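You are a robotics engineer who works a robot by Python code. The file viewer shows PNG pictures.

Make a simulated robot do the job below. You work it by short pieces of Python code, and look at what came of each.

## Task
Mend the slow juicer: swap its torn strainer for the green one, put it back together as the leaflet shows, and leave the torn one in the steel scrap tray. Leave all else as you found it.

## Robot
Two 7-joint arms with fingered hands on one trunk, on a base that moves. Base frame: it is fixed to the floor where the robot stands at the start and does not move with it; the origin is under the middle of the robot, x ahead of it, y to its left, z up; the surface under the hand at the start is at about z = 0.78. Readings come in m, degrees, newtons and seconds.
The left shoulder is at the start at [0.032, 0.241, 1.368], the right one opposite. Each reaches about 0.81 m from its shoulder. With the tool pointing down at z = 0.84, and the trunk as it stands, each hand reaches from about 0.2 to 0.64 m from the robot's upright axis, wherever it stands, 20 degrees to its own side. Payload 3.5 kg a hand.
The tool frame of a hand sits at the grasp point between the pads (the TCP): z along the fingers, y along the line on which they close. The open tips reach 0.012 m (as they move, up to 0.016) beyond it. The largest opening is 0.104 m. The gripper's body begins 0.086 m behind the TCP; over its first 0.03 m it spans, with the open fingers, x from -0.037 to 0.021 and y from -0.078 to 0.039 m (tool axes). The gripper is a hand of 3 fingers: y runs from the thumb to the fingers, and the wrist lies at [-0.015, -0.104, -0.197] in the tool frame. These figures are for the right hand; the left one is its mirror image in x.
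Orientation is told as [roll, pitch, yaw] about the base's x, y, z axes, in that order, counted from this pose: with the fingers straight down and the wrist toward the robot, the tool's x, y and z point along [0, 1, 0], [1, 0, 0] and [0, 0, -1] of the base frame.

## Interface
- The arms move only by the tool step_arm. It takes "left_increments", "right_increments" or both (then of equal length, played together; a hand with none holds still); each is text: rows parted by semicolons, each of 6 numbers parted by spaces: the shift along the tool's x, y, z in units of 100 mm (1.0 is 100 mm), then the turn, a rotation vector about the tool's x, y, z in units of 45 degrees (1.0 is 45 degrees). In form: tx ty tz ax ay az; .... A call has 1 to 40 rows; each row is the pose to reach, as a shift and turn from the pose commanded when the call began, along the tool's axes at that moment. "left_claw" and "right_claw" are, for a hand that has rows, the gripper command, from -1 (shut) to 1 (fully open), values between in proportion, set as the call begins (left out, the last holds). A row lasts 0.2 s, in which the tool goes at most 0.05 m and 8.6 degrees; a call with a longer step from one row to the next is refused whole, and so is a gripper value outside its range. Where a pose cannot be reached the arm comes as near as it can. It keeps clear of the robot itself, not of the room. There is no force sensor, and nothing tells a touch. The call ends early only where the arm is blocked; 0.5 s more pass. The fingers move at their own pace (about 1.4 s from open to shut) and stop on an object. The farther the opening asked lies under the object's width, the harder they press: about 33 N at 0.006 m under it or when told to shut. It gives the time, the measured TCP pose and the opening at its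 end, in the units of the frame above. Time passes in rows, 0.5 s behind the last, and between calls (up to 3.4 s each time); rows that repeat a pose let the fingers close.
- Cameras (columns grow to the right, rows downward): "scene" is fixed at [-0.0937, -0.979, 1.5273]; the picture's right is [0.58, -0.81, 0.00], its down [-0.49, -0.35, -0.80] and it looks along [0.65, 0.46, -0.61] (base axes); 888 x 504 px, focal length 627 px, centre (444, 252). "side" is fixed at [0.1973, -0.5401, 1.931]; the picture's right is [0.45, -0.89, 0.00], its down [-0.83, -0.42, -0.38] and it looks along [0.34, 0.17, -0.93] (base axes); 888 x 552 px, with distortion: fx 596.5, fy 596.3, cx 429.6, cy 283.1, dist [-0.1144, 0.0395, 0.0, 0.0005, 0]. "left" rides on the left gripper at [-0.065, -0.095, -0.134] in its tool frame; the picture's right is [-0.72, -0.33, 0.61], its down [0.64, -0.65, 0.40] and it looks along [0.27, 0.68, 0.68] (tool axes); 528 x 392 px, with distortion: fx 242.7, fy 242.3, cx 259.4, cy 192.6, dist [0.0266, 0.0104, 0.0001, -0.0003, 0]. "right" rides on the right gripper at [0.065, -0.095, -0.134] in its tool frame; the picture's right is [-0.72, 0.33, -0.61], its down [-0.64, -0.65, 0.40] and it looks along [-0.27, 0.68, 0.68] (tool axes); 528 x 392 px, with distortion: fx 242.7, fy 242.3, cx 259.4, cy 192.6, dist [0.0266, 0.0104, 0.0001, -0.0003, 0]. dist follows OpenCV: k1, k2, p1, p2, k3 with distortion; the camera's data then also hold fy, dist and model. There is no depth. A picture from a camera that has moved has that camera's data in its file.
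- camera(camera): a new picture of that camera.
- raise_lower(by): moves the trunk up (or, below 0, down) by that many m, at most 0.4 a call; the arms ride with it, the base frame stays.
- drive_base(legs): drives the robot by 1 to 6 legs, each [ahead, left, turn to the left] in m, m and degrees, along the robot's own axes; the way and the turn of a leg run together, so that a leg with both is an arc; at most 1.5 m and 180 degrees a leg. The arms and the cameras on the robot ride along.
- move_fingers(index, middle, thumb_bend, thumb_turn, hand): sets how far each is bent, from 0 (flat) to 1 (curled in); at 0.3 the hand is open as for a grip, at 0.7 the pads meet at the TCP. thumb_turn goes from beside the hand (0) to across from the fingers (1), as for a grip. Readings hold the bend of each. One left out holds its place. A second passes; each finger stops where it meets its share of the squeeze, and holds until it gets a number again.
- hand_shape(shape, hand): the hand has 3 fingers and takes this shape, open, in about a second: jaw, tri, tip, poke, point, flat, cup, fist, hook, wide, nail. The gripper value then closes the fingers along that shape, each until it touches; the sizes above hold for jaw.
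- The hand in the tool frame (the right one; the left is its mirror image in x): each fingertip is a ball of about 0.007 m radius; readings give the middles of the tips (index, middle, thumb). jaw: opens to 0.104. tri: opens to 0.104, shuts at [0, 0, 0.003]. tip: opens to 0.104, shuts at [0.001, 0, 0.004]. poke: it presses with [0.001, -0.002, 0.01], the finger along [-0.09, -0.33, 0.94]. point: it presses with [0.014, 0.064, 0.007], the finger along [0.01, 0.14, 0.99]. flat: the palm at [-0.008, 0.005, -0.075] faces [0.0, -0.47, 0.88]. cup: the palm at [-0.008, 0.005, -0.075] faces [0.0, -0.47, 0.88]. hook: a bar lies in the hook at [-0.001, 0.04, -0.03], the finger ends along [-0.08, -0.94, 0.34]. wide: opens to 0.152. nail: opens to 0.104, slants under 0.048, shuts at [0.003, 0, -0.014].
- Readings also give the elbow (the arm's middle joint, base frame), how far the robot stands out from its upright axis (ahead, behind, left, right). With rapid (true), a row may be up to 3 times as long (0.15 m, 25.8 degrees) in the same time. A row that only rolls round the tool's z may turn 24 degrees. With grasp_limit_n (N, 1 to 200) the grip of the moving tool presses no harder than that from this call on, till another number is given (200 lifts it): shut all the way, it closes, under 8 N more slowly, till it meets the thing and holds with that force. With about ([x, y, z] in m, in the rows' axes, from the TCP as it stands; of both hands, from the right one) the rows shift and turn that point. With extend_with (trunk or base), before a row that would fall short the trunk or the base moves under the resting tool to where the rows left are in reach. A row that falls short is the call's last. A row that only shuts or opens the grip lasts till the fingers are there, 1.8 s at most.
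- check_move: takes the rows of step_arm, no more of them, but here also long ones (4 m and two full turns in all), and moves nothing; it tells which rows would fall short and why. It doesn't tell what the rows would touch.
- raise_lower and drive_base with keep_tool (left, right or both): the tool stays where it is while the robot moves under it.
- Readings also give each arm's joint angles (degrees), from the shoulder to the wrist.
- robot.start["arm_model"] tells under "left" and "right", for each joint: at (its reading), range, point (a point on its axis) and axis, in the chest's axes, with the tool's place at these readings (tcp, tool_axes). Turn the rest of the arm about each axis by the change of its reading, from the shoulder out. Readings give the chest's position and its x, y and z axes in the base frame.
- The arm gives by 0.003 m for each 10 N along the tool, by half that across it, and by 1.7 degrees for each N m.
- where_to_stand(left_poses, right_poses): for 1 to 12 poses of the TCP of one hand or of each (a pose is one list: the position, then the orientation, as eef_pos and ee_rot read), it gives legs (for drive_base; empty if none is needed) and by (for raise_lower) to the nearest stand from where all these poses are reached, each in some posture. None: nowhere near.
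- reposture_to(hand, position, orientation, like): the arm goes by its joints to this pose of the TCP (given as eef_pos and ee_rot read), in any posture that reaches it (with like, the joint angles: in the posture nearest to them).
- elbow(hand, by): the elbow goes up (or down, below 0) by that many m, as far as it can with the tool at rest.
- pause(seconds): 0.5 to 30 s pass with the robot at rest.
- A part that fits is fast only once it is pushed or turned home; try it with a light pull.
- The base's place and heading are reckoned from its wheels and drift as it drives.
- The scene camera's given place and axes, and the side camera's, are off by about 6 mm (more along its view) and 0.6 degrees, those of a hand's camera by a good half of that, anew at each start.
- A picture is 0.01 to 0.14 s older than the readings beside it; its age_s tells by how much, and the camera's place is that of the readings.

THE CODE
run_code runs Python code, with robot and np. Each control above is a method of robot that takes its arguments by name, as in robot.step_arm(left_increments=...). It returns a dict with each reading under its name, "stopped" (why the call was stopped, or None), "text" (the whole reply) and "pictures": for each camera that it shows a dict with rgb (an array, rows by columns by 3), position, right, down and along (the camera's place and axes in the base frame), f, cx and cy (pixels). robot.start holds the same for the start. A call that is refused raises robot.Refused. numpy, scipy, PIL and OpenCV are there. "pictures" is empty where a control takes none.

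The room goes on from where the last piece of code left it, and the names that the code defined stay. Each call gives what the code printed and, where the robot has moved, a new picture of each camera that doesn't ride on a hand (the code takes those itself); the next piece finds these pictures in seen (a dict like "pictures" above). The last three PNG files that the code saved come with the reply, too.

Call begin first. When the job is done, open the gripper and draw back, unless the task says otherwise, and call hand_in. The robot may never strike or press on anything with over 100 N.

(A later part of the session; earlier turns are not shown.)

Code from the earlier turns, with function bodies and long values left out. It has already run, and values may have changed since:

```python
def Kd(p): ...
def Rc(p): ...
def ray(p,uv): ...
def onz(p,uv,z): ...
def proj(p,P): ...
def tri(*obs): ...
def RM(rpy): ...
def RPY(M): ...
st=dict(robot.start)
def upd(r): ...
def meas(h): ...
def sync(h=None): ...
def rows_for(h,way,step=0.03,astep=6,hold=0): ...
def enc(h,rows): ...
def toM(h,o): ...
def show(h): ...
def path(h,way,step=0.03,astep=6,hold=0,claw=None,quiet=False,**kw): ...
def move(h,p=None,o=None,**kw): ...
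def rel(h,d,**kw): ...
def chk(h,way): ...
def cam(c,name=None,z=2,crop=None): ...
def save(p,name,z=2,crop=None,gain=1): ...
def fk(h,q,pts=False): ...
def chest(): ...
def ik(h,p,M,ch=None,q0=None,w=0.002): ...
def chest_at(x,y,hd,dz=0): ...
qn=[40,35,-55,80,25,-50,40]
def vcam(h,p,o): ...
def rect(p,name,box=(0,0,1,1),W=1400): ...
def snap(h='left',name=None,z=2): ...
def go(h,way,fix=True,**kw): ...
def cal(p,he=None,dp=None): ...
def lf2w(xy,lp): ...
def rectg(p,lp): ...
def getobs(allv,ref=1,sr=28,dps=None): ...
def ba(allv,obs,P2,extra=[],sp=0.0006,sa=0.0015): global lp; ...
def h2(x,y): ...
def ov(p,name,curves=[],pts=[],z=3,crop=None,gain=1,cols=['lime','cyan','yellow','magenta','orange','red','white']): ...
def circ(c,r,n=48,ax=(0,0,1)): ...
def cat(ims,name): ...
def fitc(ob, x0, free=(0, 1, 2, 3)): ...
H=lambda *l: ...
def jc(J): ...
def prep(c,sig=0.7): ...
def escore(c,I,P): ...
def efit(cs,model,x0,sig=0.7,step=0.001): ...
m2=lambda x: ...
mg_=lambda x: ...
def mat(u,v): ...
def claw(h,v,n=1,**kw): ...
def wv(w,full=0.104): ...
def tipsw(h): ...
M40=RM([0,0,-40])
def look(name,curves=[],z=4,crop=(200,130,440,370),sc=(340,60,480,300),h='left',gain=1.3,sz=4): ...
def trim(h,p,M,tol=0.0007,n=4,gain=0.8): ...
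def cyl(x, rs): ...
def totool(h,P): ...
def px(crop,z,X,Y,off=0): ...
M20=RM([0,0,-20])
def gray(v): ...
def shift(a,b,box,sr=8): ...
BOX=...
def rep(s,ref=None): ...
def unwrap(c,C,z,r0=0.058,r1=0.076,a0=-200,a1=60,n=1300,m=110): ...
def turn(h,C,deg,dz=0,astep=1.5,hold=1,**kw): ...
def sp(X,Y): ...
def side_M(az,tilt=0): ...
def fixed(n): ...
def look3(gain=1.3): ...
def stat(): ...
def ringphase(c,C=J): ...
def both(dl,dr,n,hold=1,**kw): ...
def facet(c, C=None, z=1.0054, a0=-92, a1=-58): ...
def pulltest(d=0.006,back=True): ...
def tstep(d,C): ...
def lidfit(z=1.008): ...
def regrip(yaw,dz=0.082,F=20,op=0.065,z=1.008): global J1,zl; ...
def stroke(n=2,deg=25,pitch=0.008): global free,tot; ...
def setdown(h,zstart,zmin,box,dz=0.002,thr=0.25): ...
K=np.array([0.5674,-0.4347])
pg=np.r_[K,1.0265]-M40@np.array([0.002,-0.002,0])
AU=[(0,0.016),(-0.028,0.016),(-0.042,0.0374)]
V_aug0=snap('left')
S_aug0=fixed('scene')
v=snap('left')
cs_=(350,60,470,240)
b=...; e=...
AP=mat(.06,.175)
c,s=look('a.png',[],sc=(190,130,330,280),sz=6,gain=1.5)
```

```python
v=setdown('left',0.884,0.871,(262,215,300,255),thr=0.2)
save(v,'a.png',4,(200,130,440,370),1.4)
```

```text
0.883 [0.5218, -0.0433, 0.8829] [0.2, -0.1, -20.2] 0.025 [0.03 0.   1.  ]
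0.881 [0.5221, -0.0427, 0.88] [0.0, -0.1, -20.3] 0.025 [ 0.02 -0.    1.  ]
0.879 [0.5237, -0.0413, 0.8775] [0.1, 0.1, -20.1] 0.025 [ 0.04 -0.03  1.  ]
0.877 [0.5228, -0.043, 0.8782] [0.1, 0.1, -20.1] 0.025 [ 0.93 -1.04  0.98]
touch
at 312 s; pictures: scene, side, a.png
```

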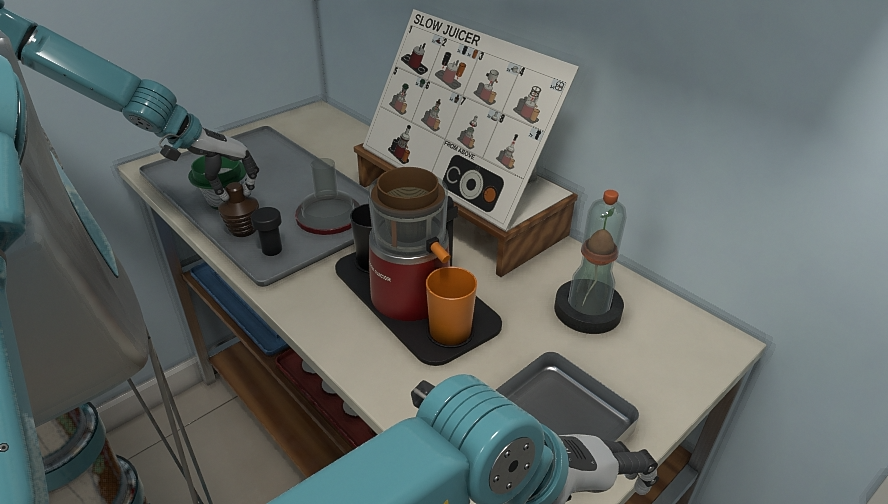

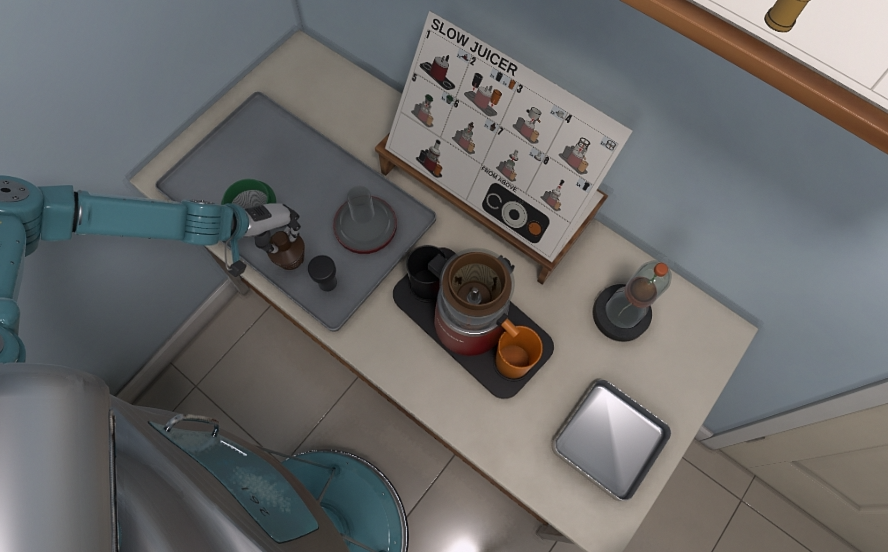

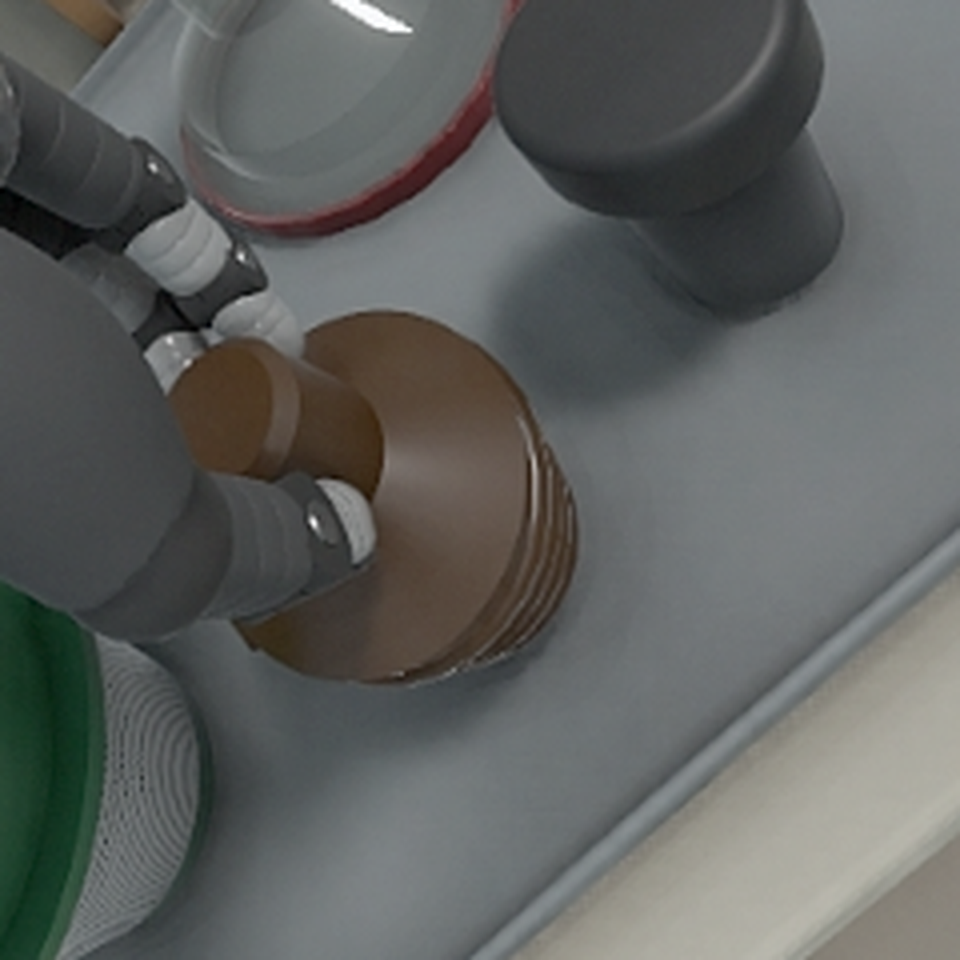

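```python
P_augpark=meas('left')
claw('left',wv(0.05),3);V_augpark=snap('left');print(shift(v,V_augpark,(262,215,300,255)))
sync('left');rel('left',[0,0,0.05],step=0.012,quiet=True)
go('left',[((*AP,1.10),M20),((0.56,-0.24,1.14),[0,-10,-45])])
T=np.array([0.5678,-0.4347]);M10=RM([0,0,10])
print(ik('right',(*T,1.015),M10,None,qn))
claw('right',wv(0.122,0.152),3)
chk('right',[((0.35,-0.72,1.12),[0,0,-10]),((*T,1.12),M10),((*T,1.015),M10)])
go('right',[((0.35,-0.72,1.12),[0,0,-10]),((*T,1.10),M10)])
vl=cal(snap('left'));ov(vl,'a.png',[circ([*T,1.021],0.048)],tipsw('right'),z=2.2,gain=1.3)
```

```text
left w 0.0481 bend [0.51, 0.51, 0.51, 1.0] tips [[-0.0066, 0.0318, 0.004], [0.0117, 0.0322, 0.0038], [0.0003, -0.0327, 0.0032]] pos [0.5229, -0.0429, 0.8782] [0.2, 0.1, -20.1] None
[0.51 0.04 0.57]
left pos [ 0.5587 -0.2382  1.1398] rot [0.2, -10.5, -44.9] w 0.0481 err [-1.3  1.8 -0.2] q [79.3, 51.8, -83.4, 108.3, 58.8, -46.2, 31.3] elb [0.3375, 0.1127, 1.3253] t 319.7
(array([ 62.6889,  16.7295, -73.7515,  76.1631,  37.9891, -59.9651,
        41.0019]), np.float64(2.661187511699031e-06), np.float64(39.72950005705444))
right w 0.1224 bend [0.26, 0.25, 0.01, 0.98] tips [[0.006, 0.0668, -0.0031], [-0.0104, 0.0685, -0.001], [-0.0002, -0.0677, -0.0034]] pos [0.2399, -0.8796, 0.9704] [0.0, 0.0, -29.8] None
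every row is in reach
right fingertips at the last pose, as now bent (base frame): [[0.633, -0.417, 1.018], [0.637, -0.434, 1.016], [0.501, -0.447, 1.018]]
right pos [ 0.5682 -0.4349  1.0999] rot [0.1, 0.0, 9.9] w 0.1228 err [ 0.4 -0.2 -0.1] q [54.4, 8.9, -44.8, 83.0, 27.5, -81.2, 24.8] elb [0.2463, -0.6095, 1.2005] t 326.7
at 327 s; pictures: scene, side, a.png
```

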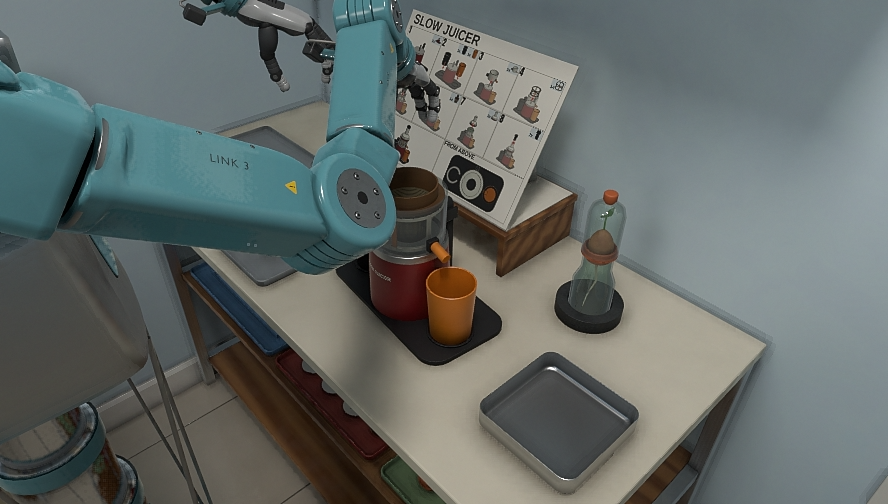

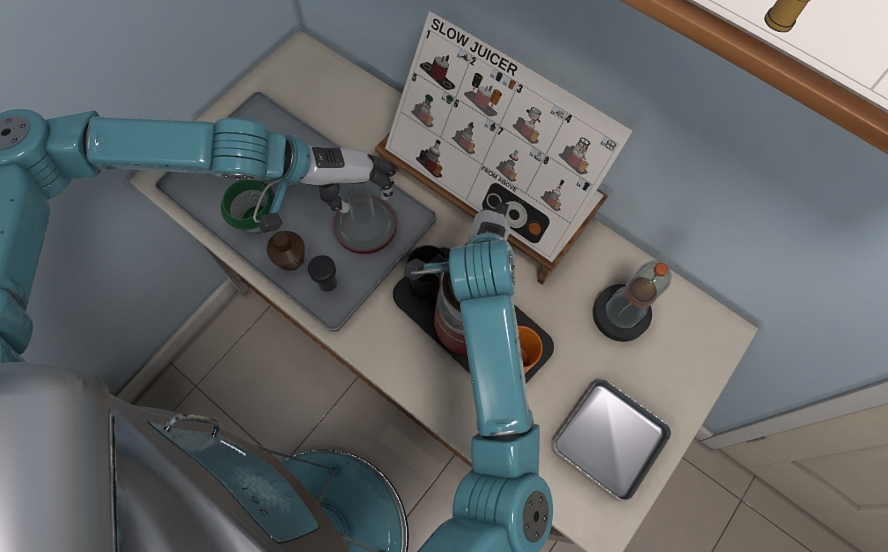

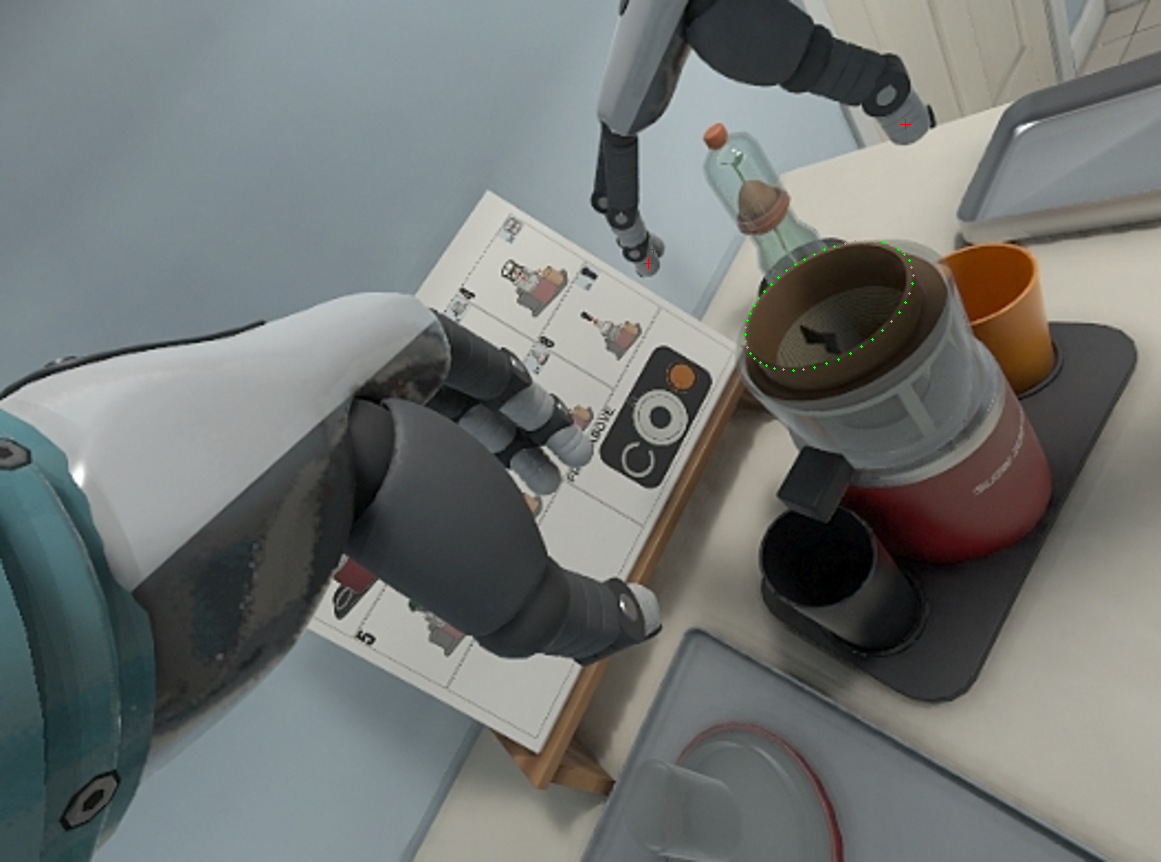

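```python
pg=np.r_[T,1.016]-M10@np.array([-0.0015,-0.001,0])
go('right',(pg,M10),step=0.012,fix=False);trim('right',pg,M10,tol=0.001,n=2)
vl0=cal(snap('left'))
claw('right',-1,8,grasp_limit_n=12)
vl1=cal(snap('left'));T1_=tipsw('right')
sync('right');P_torn=meas('right')
rel('right',[0,0,0.012],step=0.002,hold=1)
vl2=cal(snap('left'));print(st['right_fingertips'],'pulp spout',shift(vl0,vl2,(350,200,392,240)),'wiper',shift(vl0,vl2,(400,172,430,200)))
cat([ov(vl1,None,[],T1_,z=5,crop=(310,70,470,240),gain=1.4),ov(vl2,None,[],tipsw('right'),z=5,crop=(310,70,470,240),gain=1.4)],'a.png')
```

```text
right pos [ 0.5678 -0.4344  1.015 ] rot [-0.2, -0.2, 9.9] w 0.1228 err [-0.7 -1.4 -1. ] q [47.8, 8.2, -47.4, 75.8, 22.9, -69.2, 23.9] elb [0.2266, -0.6, 1.171] t 328.5
  trim [-0.5  0.9  0.9] [0.2, 0.1, 9.9]
  trim [ 0.1  0.  -0.1] [0.0, 0.0, 10.2]
right w 0.098 bend [0.34, 0.3, 0.32, 0.98] tips [[0.0062, 0.0536, 0.0048], [-0.0107, 0.0583, 0.0036], [0.0002, -0.0559, 0.0034]] pos [0.5682, -0.4337, 1.0162] [0.0, 0.1, 10.2] None
right pos [ 0.5688 -0.4329  1.0295] rot [0.0, -0.1, 10.2] w 0.0955 err [0.6 0.8 1.3] q [48.8, 8.2, -46.8, 76.8, 23.9, -70.9, 23.5] elb [0.2288, -0.6031, 1.1732] t 334.2
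[[0.0065, 0.0543, 0.0033], [-0.0107, 0.053, 0.0034], [-0.0005, -0.0537, 0.0026]] pulp spout [-0.21 -0.11  1.  ] wiper [-0.4  -0.28  0.92]
at 334 s; pictures: scene, side, a.png
```

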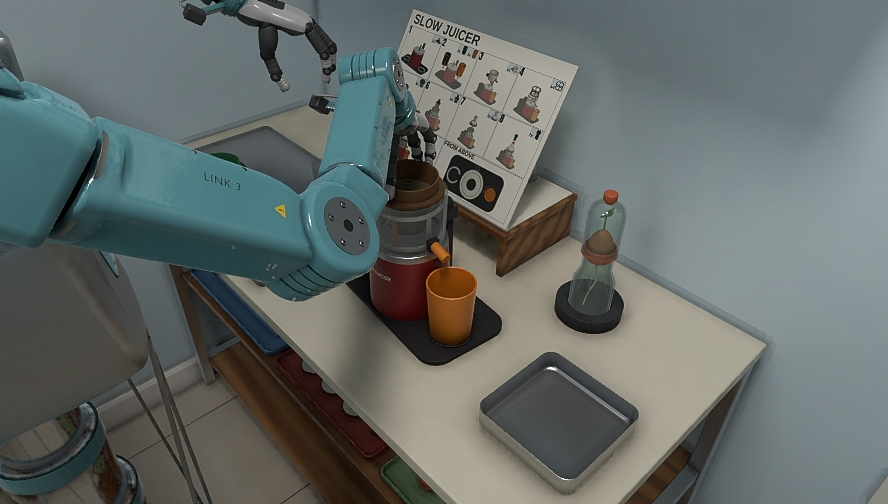

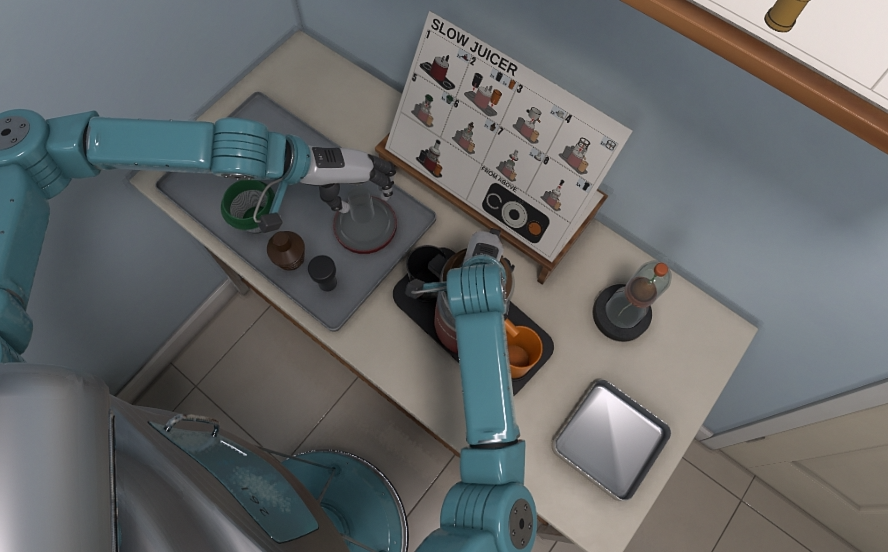

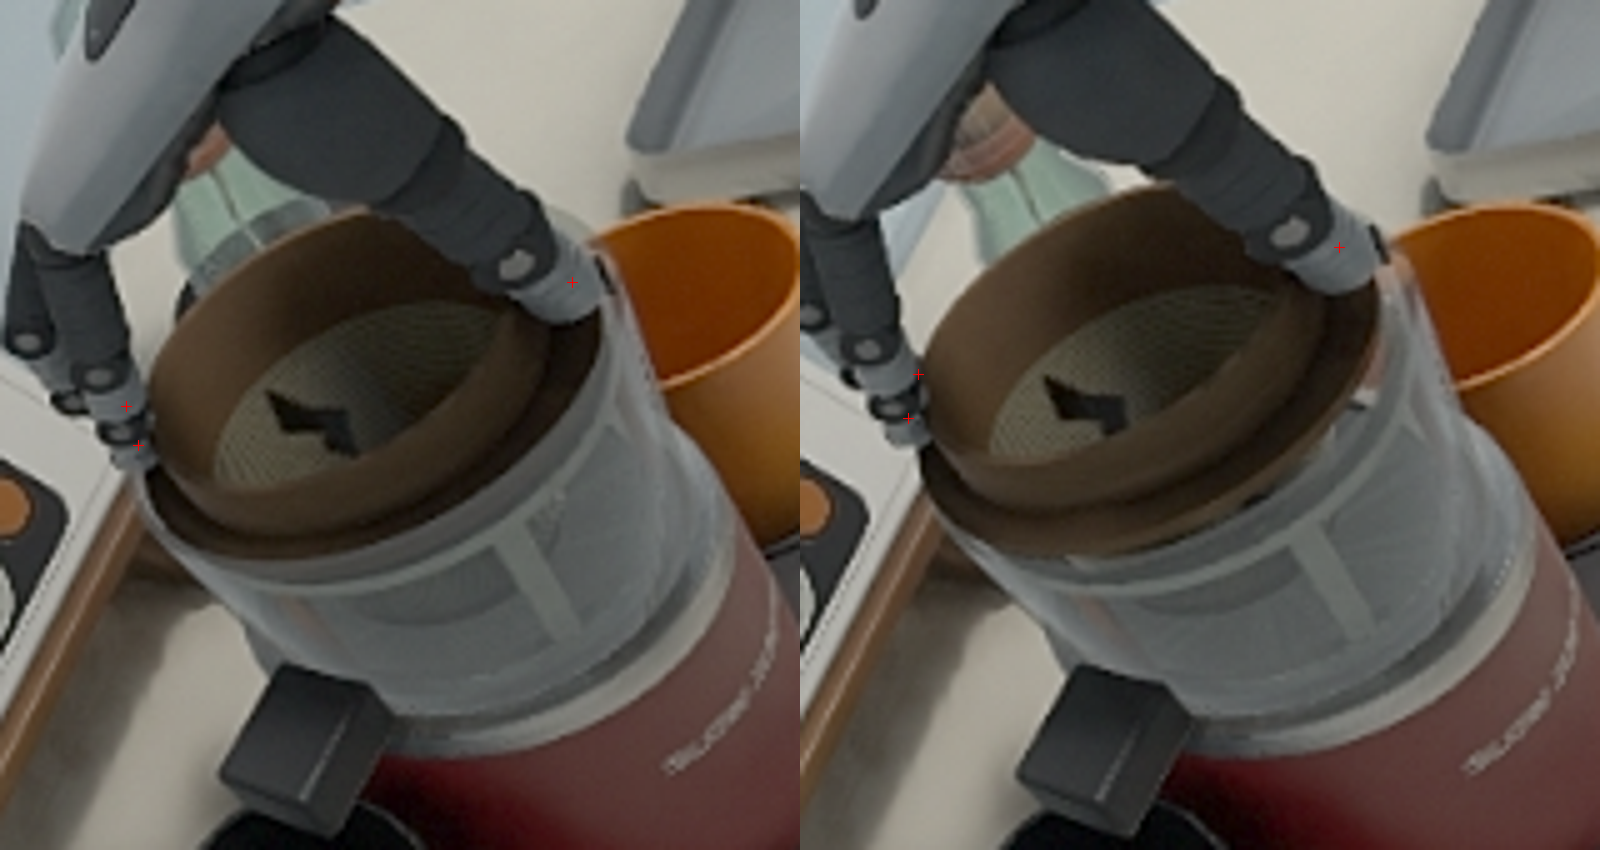

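```python
rel('right',[0,0,0.05],step=0.006,quiet=True)
vl2=cal(snap('left'));print(st['right_fingertips'],'pulp spout',shift(vl0,vl2,(350,200,392,240)),'wiper',shift(vl0,vl2,(400,172,430,200)))
rel('right',[0,0,0.055],step=0.008)
vl3=cal(snap('left'));print(st['right_fingertips'])
cat([ov(vl2,None,[],[],z=4,crop=(270,10,470,240),gain=1.4),ov(vl3,None,[],tipsw('right'),z=4,crop=(270,10,470,240),gain=1.4)],'a.png')
TR=np.array([0.478,-0.776]);Mt=RM([0,0,-12])
if st['right_width']>0.085:
    go('right',[((0.50,-0.70,1.12),[0,0,-5]),((*TR,1.02),Mt),((*TR,0.905),Mt)],step=0.02,astep=4)
    vr=snap('right');save(vr,'b.png',2.2)
```

```text
[[0.0054, 0.0536, 0.0041], [-0.0107, 0.053, 0.0034], [-0.0001, -0.0525, 0.0028]] pulp spout [-0.29 -0.07  0.99] wiper [-0.42 -0.19  0.86]
right pos [ 0.5687 -0.4327  1.1335] rot [0.0, -0.1, 10.2] w 0.0929 err [0.5 1.  0.3] q [57.6, 8.1, -43.6, 83.9, 28.9, -85.2, 24.5] elb [0.2534, -0.6074, 1.216] t 338.2
[[0.0054, 0.0536, 0.0041], [-0.0107, 0.053, 0.0034], [-0.0001, -0.0525, 0.0028]]
right pos [ 0.4786 -0.7765  0.9048] rot [-0.1, 0.0, -12.0] w 0.0935 err [ 0.6 -0.5 -0.2] q [27.5, 36.1, -24.7, 68.8, 36.0, -47.3, 9.4] elb [0.1007, -0.7239, 1.1528] t 344.4
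at 344 s; pictures: scene, side, a.png, b.png
```

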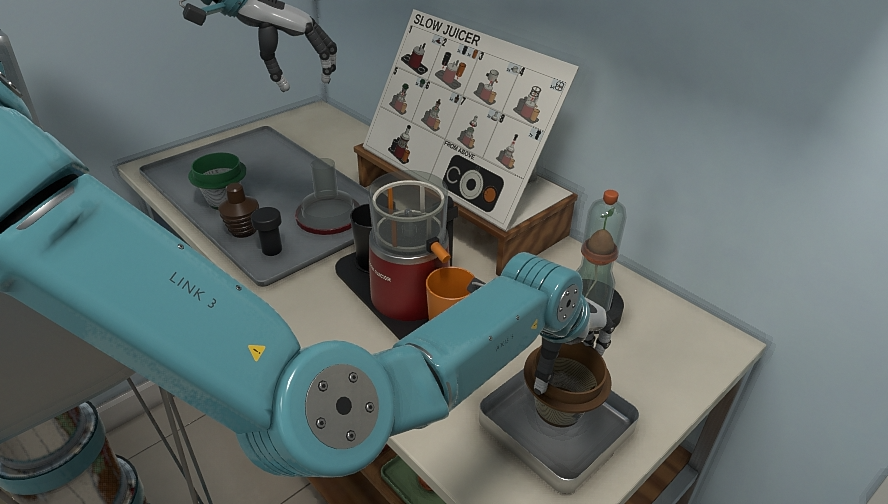

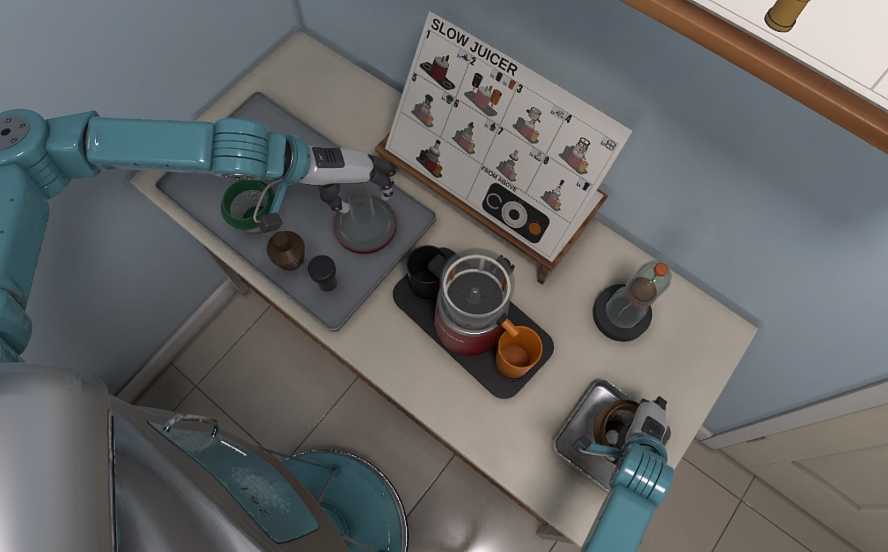

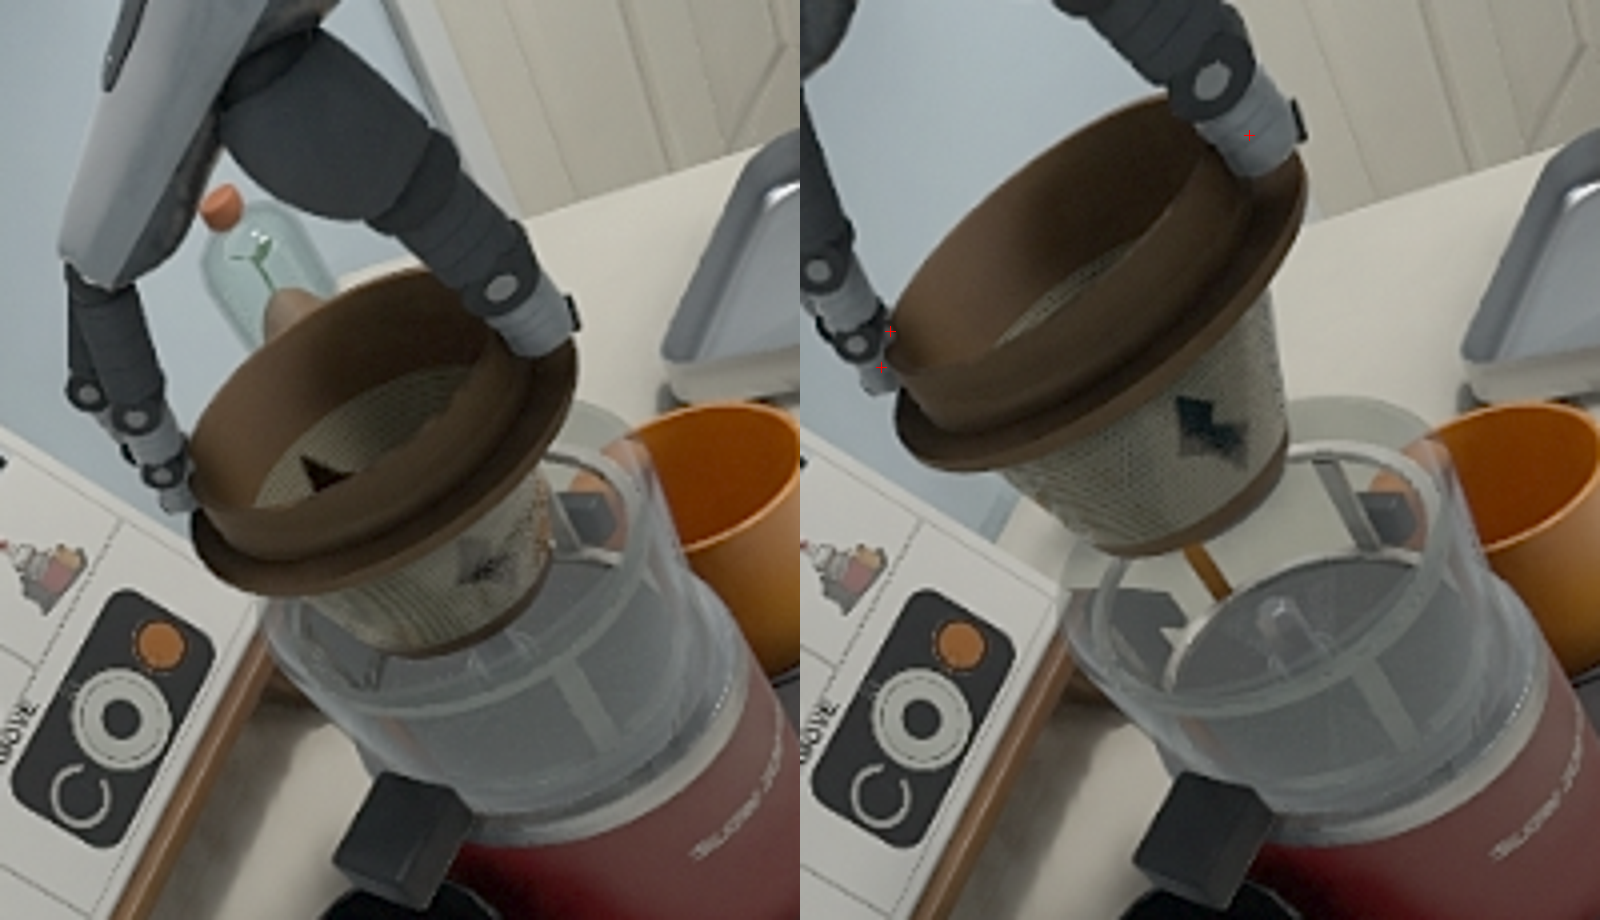

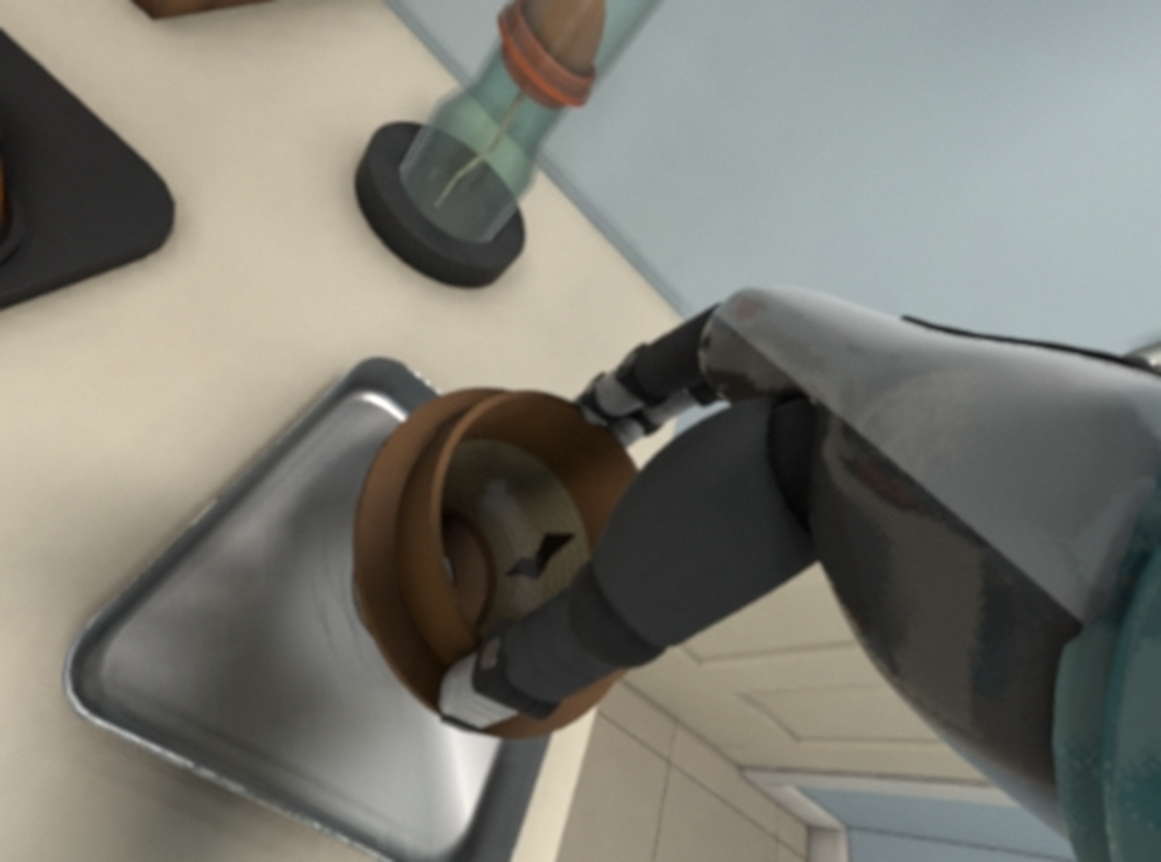

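```python
v=setdown('right',0.878,0.861,(190,195,270,270),thr=0.2)
save(v,'b.png',2.2)
```

```text
0.8749 [0.4784, -0.7757, 0.8764] [-0.1, -0.2, -12.0] 0.0958 [0.01 0.03 0.99]
0.8729 [0.4792, -0.7753, 0.8779] [-0.1, -0.1, -12.1] 0.0958 [-0.89 -0.79  0.87]
touch
at 347 s; pictures: scene, side, b.png
```

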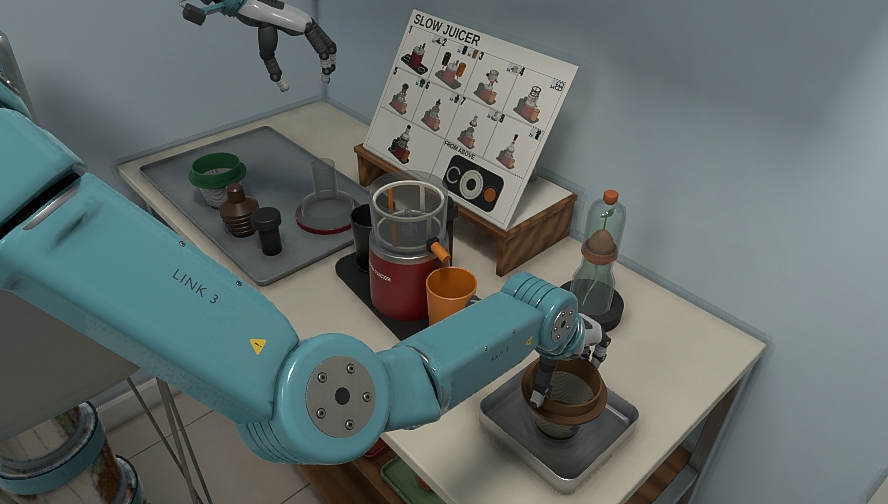

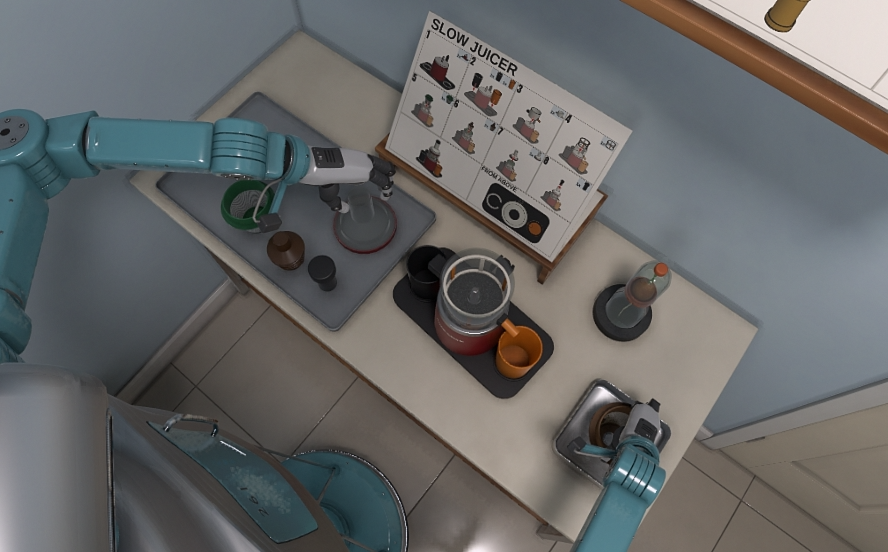

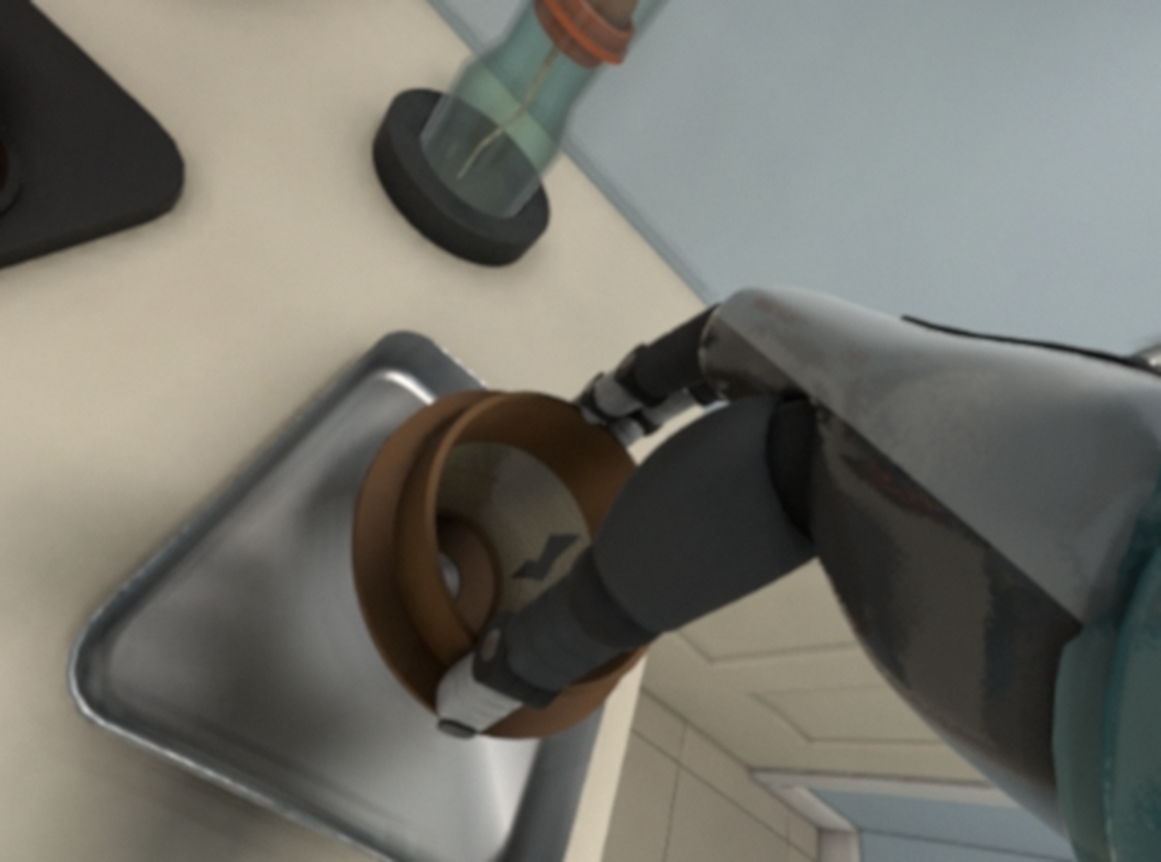

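```python
rel('right',[0,0,0.002],quiet=True)
claw('right',wv(0.125,0.152),4)
sync('right');rel('right',[0,0,0.08],step=0.012,quiet=True)
go('right',[((0.36,-0.83,0.98),[0,0,-22]),((0.24,-0.90,0.96),RM([0,0,-30]))],fix=False)
B1=cal(snap('left'))
go('left',[((0.59,-0.39,1.10),[0,0,-40])]);B2=cal(snap('left'))
go('left',[((0.63,-0.40,1.09),[0,0,-30])]);B3=cal(snap('left'))
Bs=fixed('scene');Bd=fixed('side')
cat([ov(B2,None,z=4.5,crop=(290,150,470,340),gain=1.5),ov(B3,None,z=4,crop=(330,170,528,392),gain=1.5)],'a.png')
cat([ov(Bs,None,z=8,crop=(355,155,465,270),gain=1.5),ov(Bd,None,z=8,crop=(425,235,530,350),gain=1.5)],'b.png')
```

```text
right w 0.1257 bend [0.24, 0.25, 0.0, 1.0] tips [[0.0057, 0.0689, -0.0037], [-0.012, 0.069, -0.0023], [-0.0004, -0.0689, -0.0038]] pos [0.4781, -0.7763, 0.8757] [-0.1, -0.1, -12.0] None
right pos [ 0.2398 -0.9026  0.9608] rot [0.4, 0.1, -30.1] w 0.1257 err [-0.2 -2.6  0.8] q [-37.4, 60.3, 21.8, 101.2, 46.2, -40.7, 28.0] elb [-0.1159, -0.7833, 1.2425] t 354.4
left pos [ 0.5907 -0.3905  1.1006] rot [-0.2, 0.1, -39.6] w 0.0481 err [ 0.7 -0.5  0.6] q [81.0, 16.2, -85.8, 74.2, 59.2, -56.5, 35.6] elb [0.3949, -0.0625, 1.3128] t 357.3
left pos [ 0.6315 -0.4012  1.0892] rot [-0.2, -0.4, -30.0] w 0.0481 err [ 1.5 -1.2 -0.8] q [80.3, 8.2, -85.1, 58.8, 56.2, -55.7, 39.0] elb [0.3897, -0.1044, 1.3086] t 359.3
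at 359 s; pictures: scene, side, a.png, b.png
```

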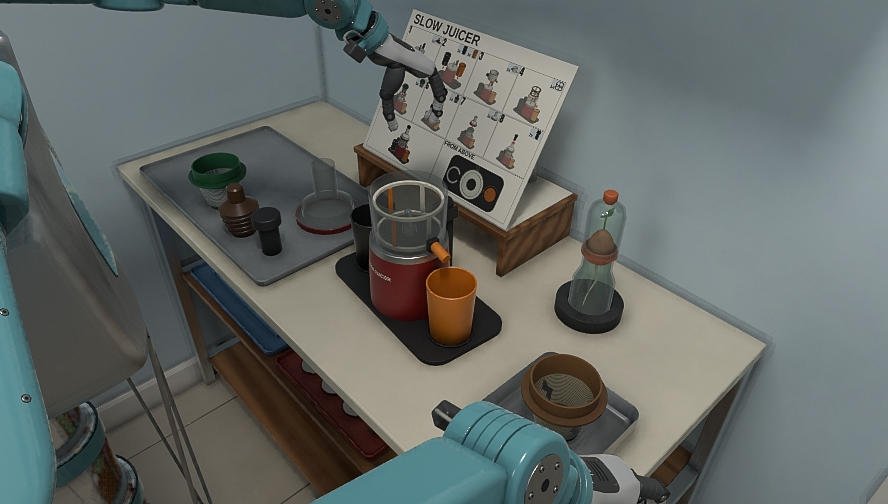

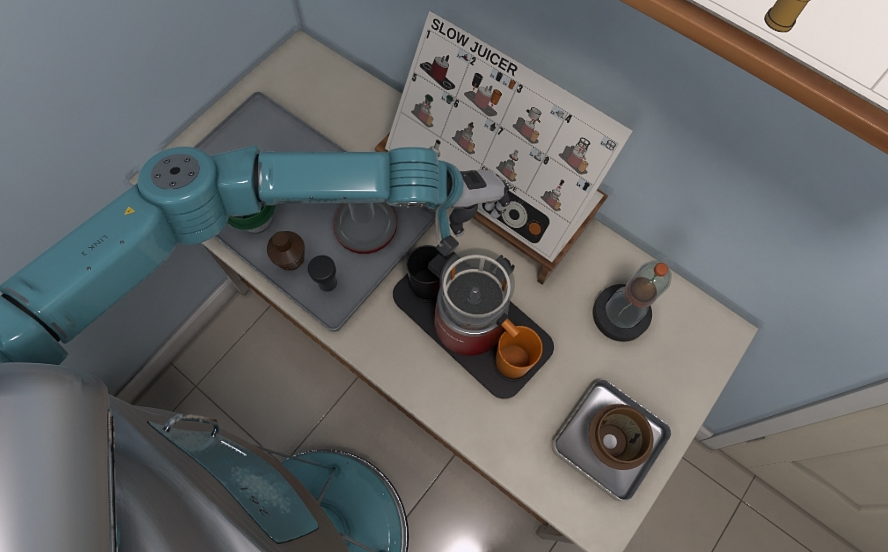

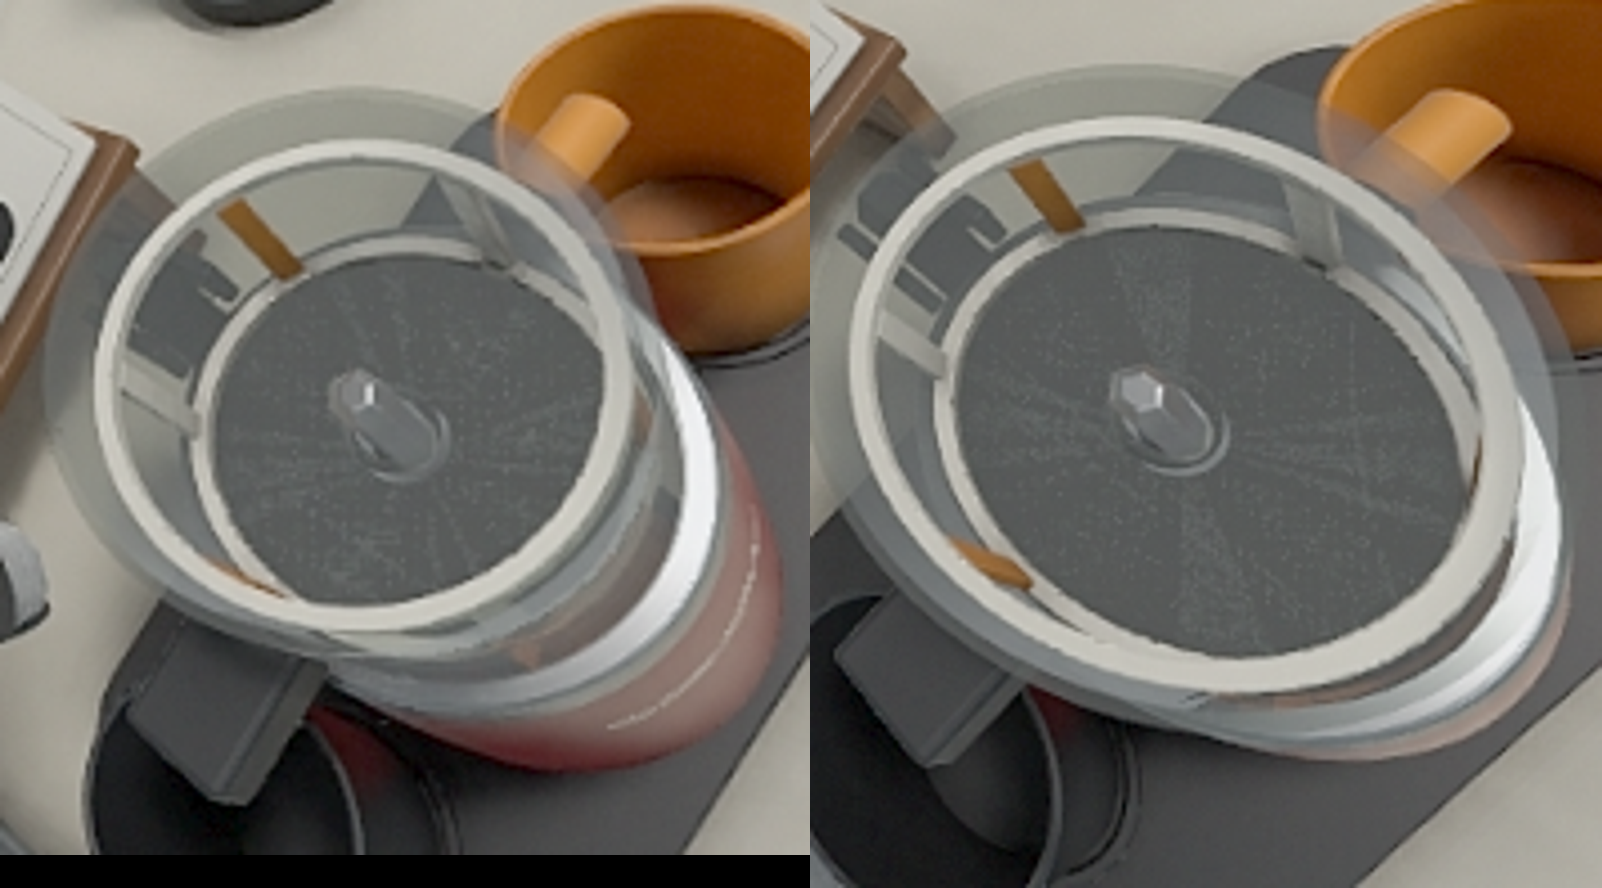

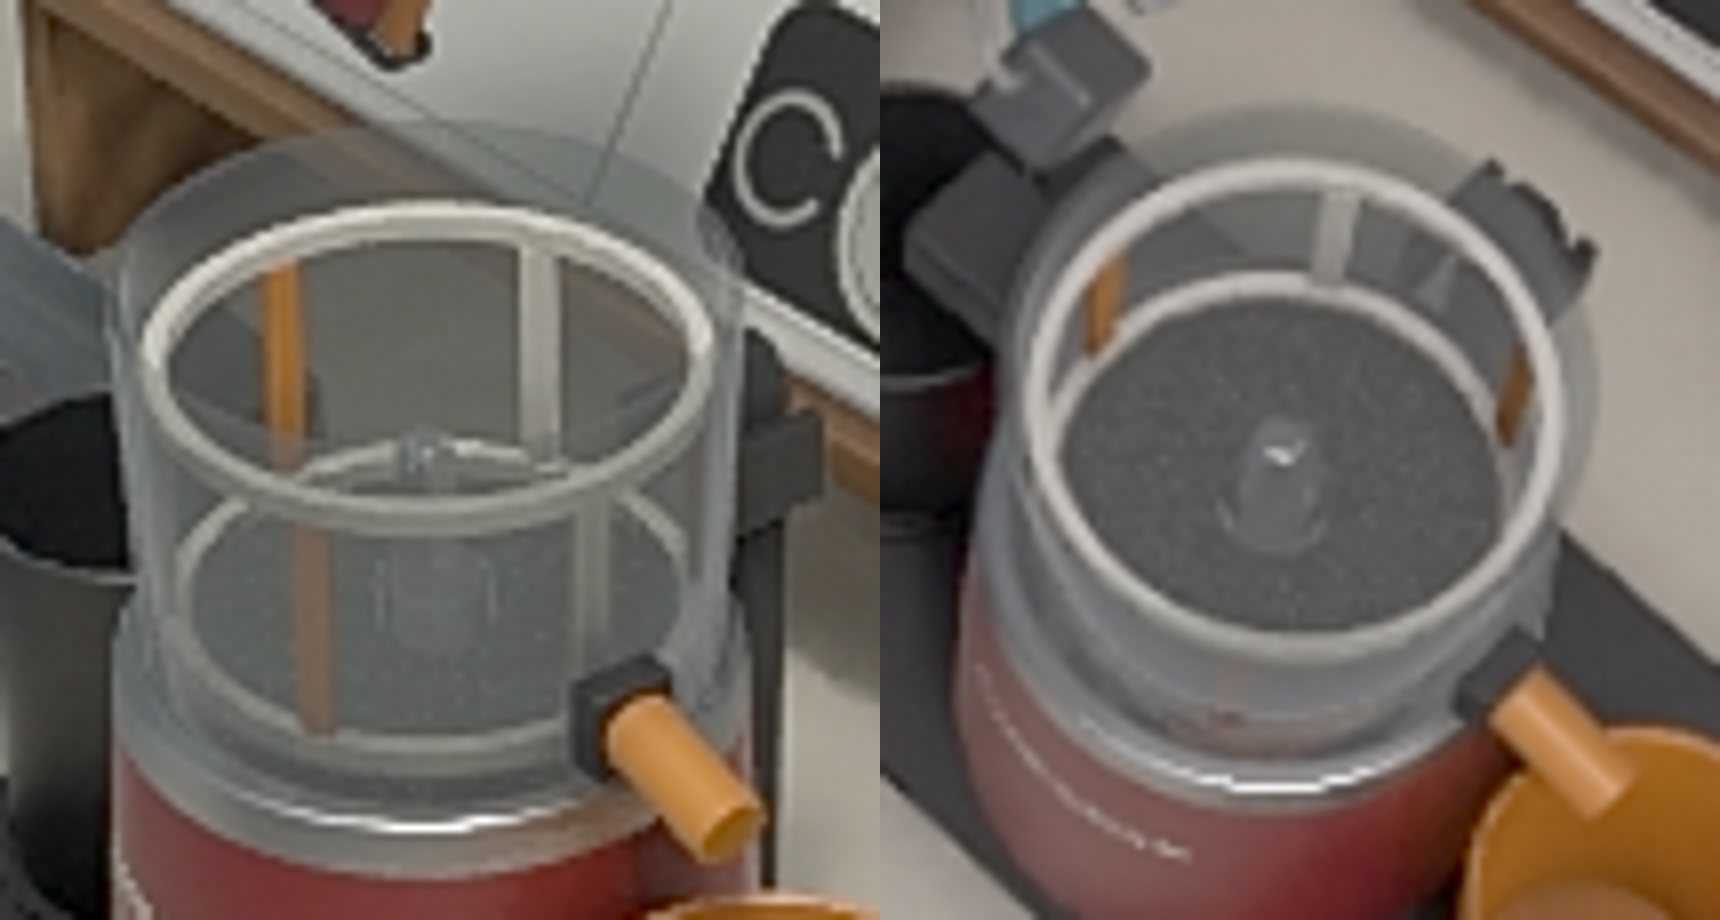

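```python
c2=(290,150,470,340);c3=(330,170,528,392)
print('shaft top',tri((B2,px(c2,4.5,352,387)),(B3,px(c3,4,1135,386,810)),(Bs,px((355,155),8,418,443)),(Bd,px((425,235),8,1278,440,880))))
W,sc_=efit([B1,B2,B3,Bs,Bd],lambda x:[circ(x[:3],x[3],120),circ(x[:3],x[3]-0.004,120)],[*T,0.985,0.0565],sig=1.0);print('wiper',W,sc_)
Bw,sc_=efit([B1,B2,B3,Bs,Bd],lambda x:[circ(x[:3],x[3],120)],[*T,1.004,0.0625]);print('bowl',Bw,sc_)
cu=[circ(W[:3],W[3]),circ(Bw[:3],Bw[3]),circ([*Bw[:2],0.927],0.011)]
cat([ov(B2,None,cu,z=4.5,crop=c2,gain=1.5),ov(Bs,None,cu,z=8,crop=(355,155,465,270),gain=1.5)],'a.png')
go('left',[((0.60,-0.25,1.10),[0,0,-20]),((0.57,0.03,1.05),[0,0,-8])],fix=False)
upd(robot.hand_shape(shape='wide',hand='left'));claw('left',wv(0.122,0.152),3)
M8=RM([0,0,-8]);GC=np.array([0.5697,0.0806])
go('left',(np.r_[GC,0.95],M8))
c,s=look('b.png',[circ([*GC,0.8788],0.048),circ([*GC,0.857],0.059)],crop=(230,150,470,390),sc=(160,90,290,240),sz=6)
```

```text
shaft top (array([ 0.5678, -0.4349,  0.9674]), [0.0012, 0.002, 0.002, 0.0015])
wiper [ 0.5682 -0.434   0.9854  0.0556] 1.4010783925764878
bowl [ 0.5691 -0.4355  1.0038  0.0636] 0.6054956821182583
left pos [0.5684 0.03   1.0541] rot [0.0, 0.0, -7.9] w 0.0481 err [-1.6 -0.   4.1] q [69.0, 76.2, -85.6, 102.0, 54.8, -43.5, 44.1] elb [0.237, 0.1991, 1.3343] t 363.0
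left w 0.1195 bend [0.26, 0.26, 0.05, 0.98] tips [[-0.0068, 0.0667, -0.0015], [0.0104, 0.0682, -0.0011], [-0.0006, -0.0678, -0.0027]] pos [0.5679, 0.0297, 1.0541] [0.1, 0.0, -7.9] None
left pos [0.5701 0.0814 0.9492] rot [0.0, 0.1, -7.9] w 0.1216 err [ 0.4  0.8 -0.8] q [60.8, 71.0, -93.4, 84.1, 53.5, -23.5, 41.9] elb [0.2506, 0.1885, 1.3016] t 367.0
at 367 s; pictures: scene, side, a.png, b.png
```

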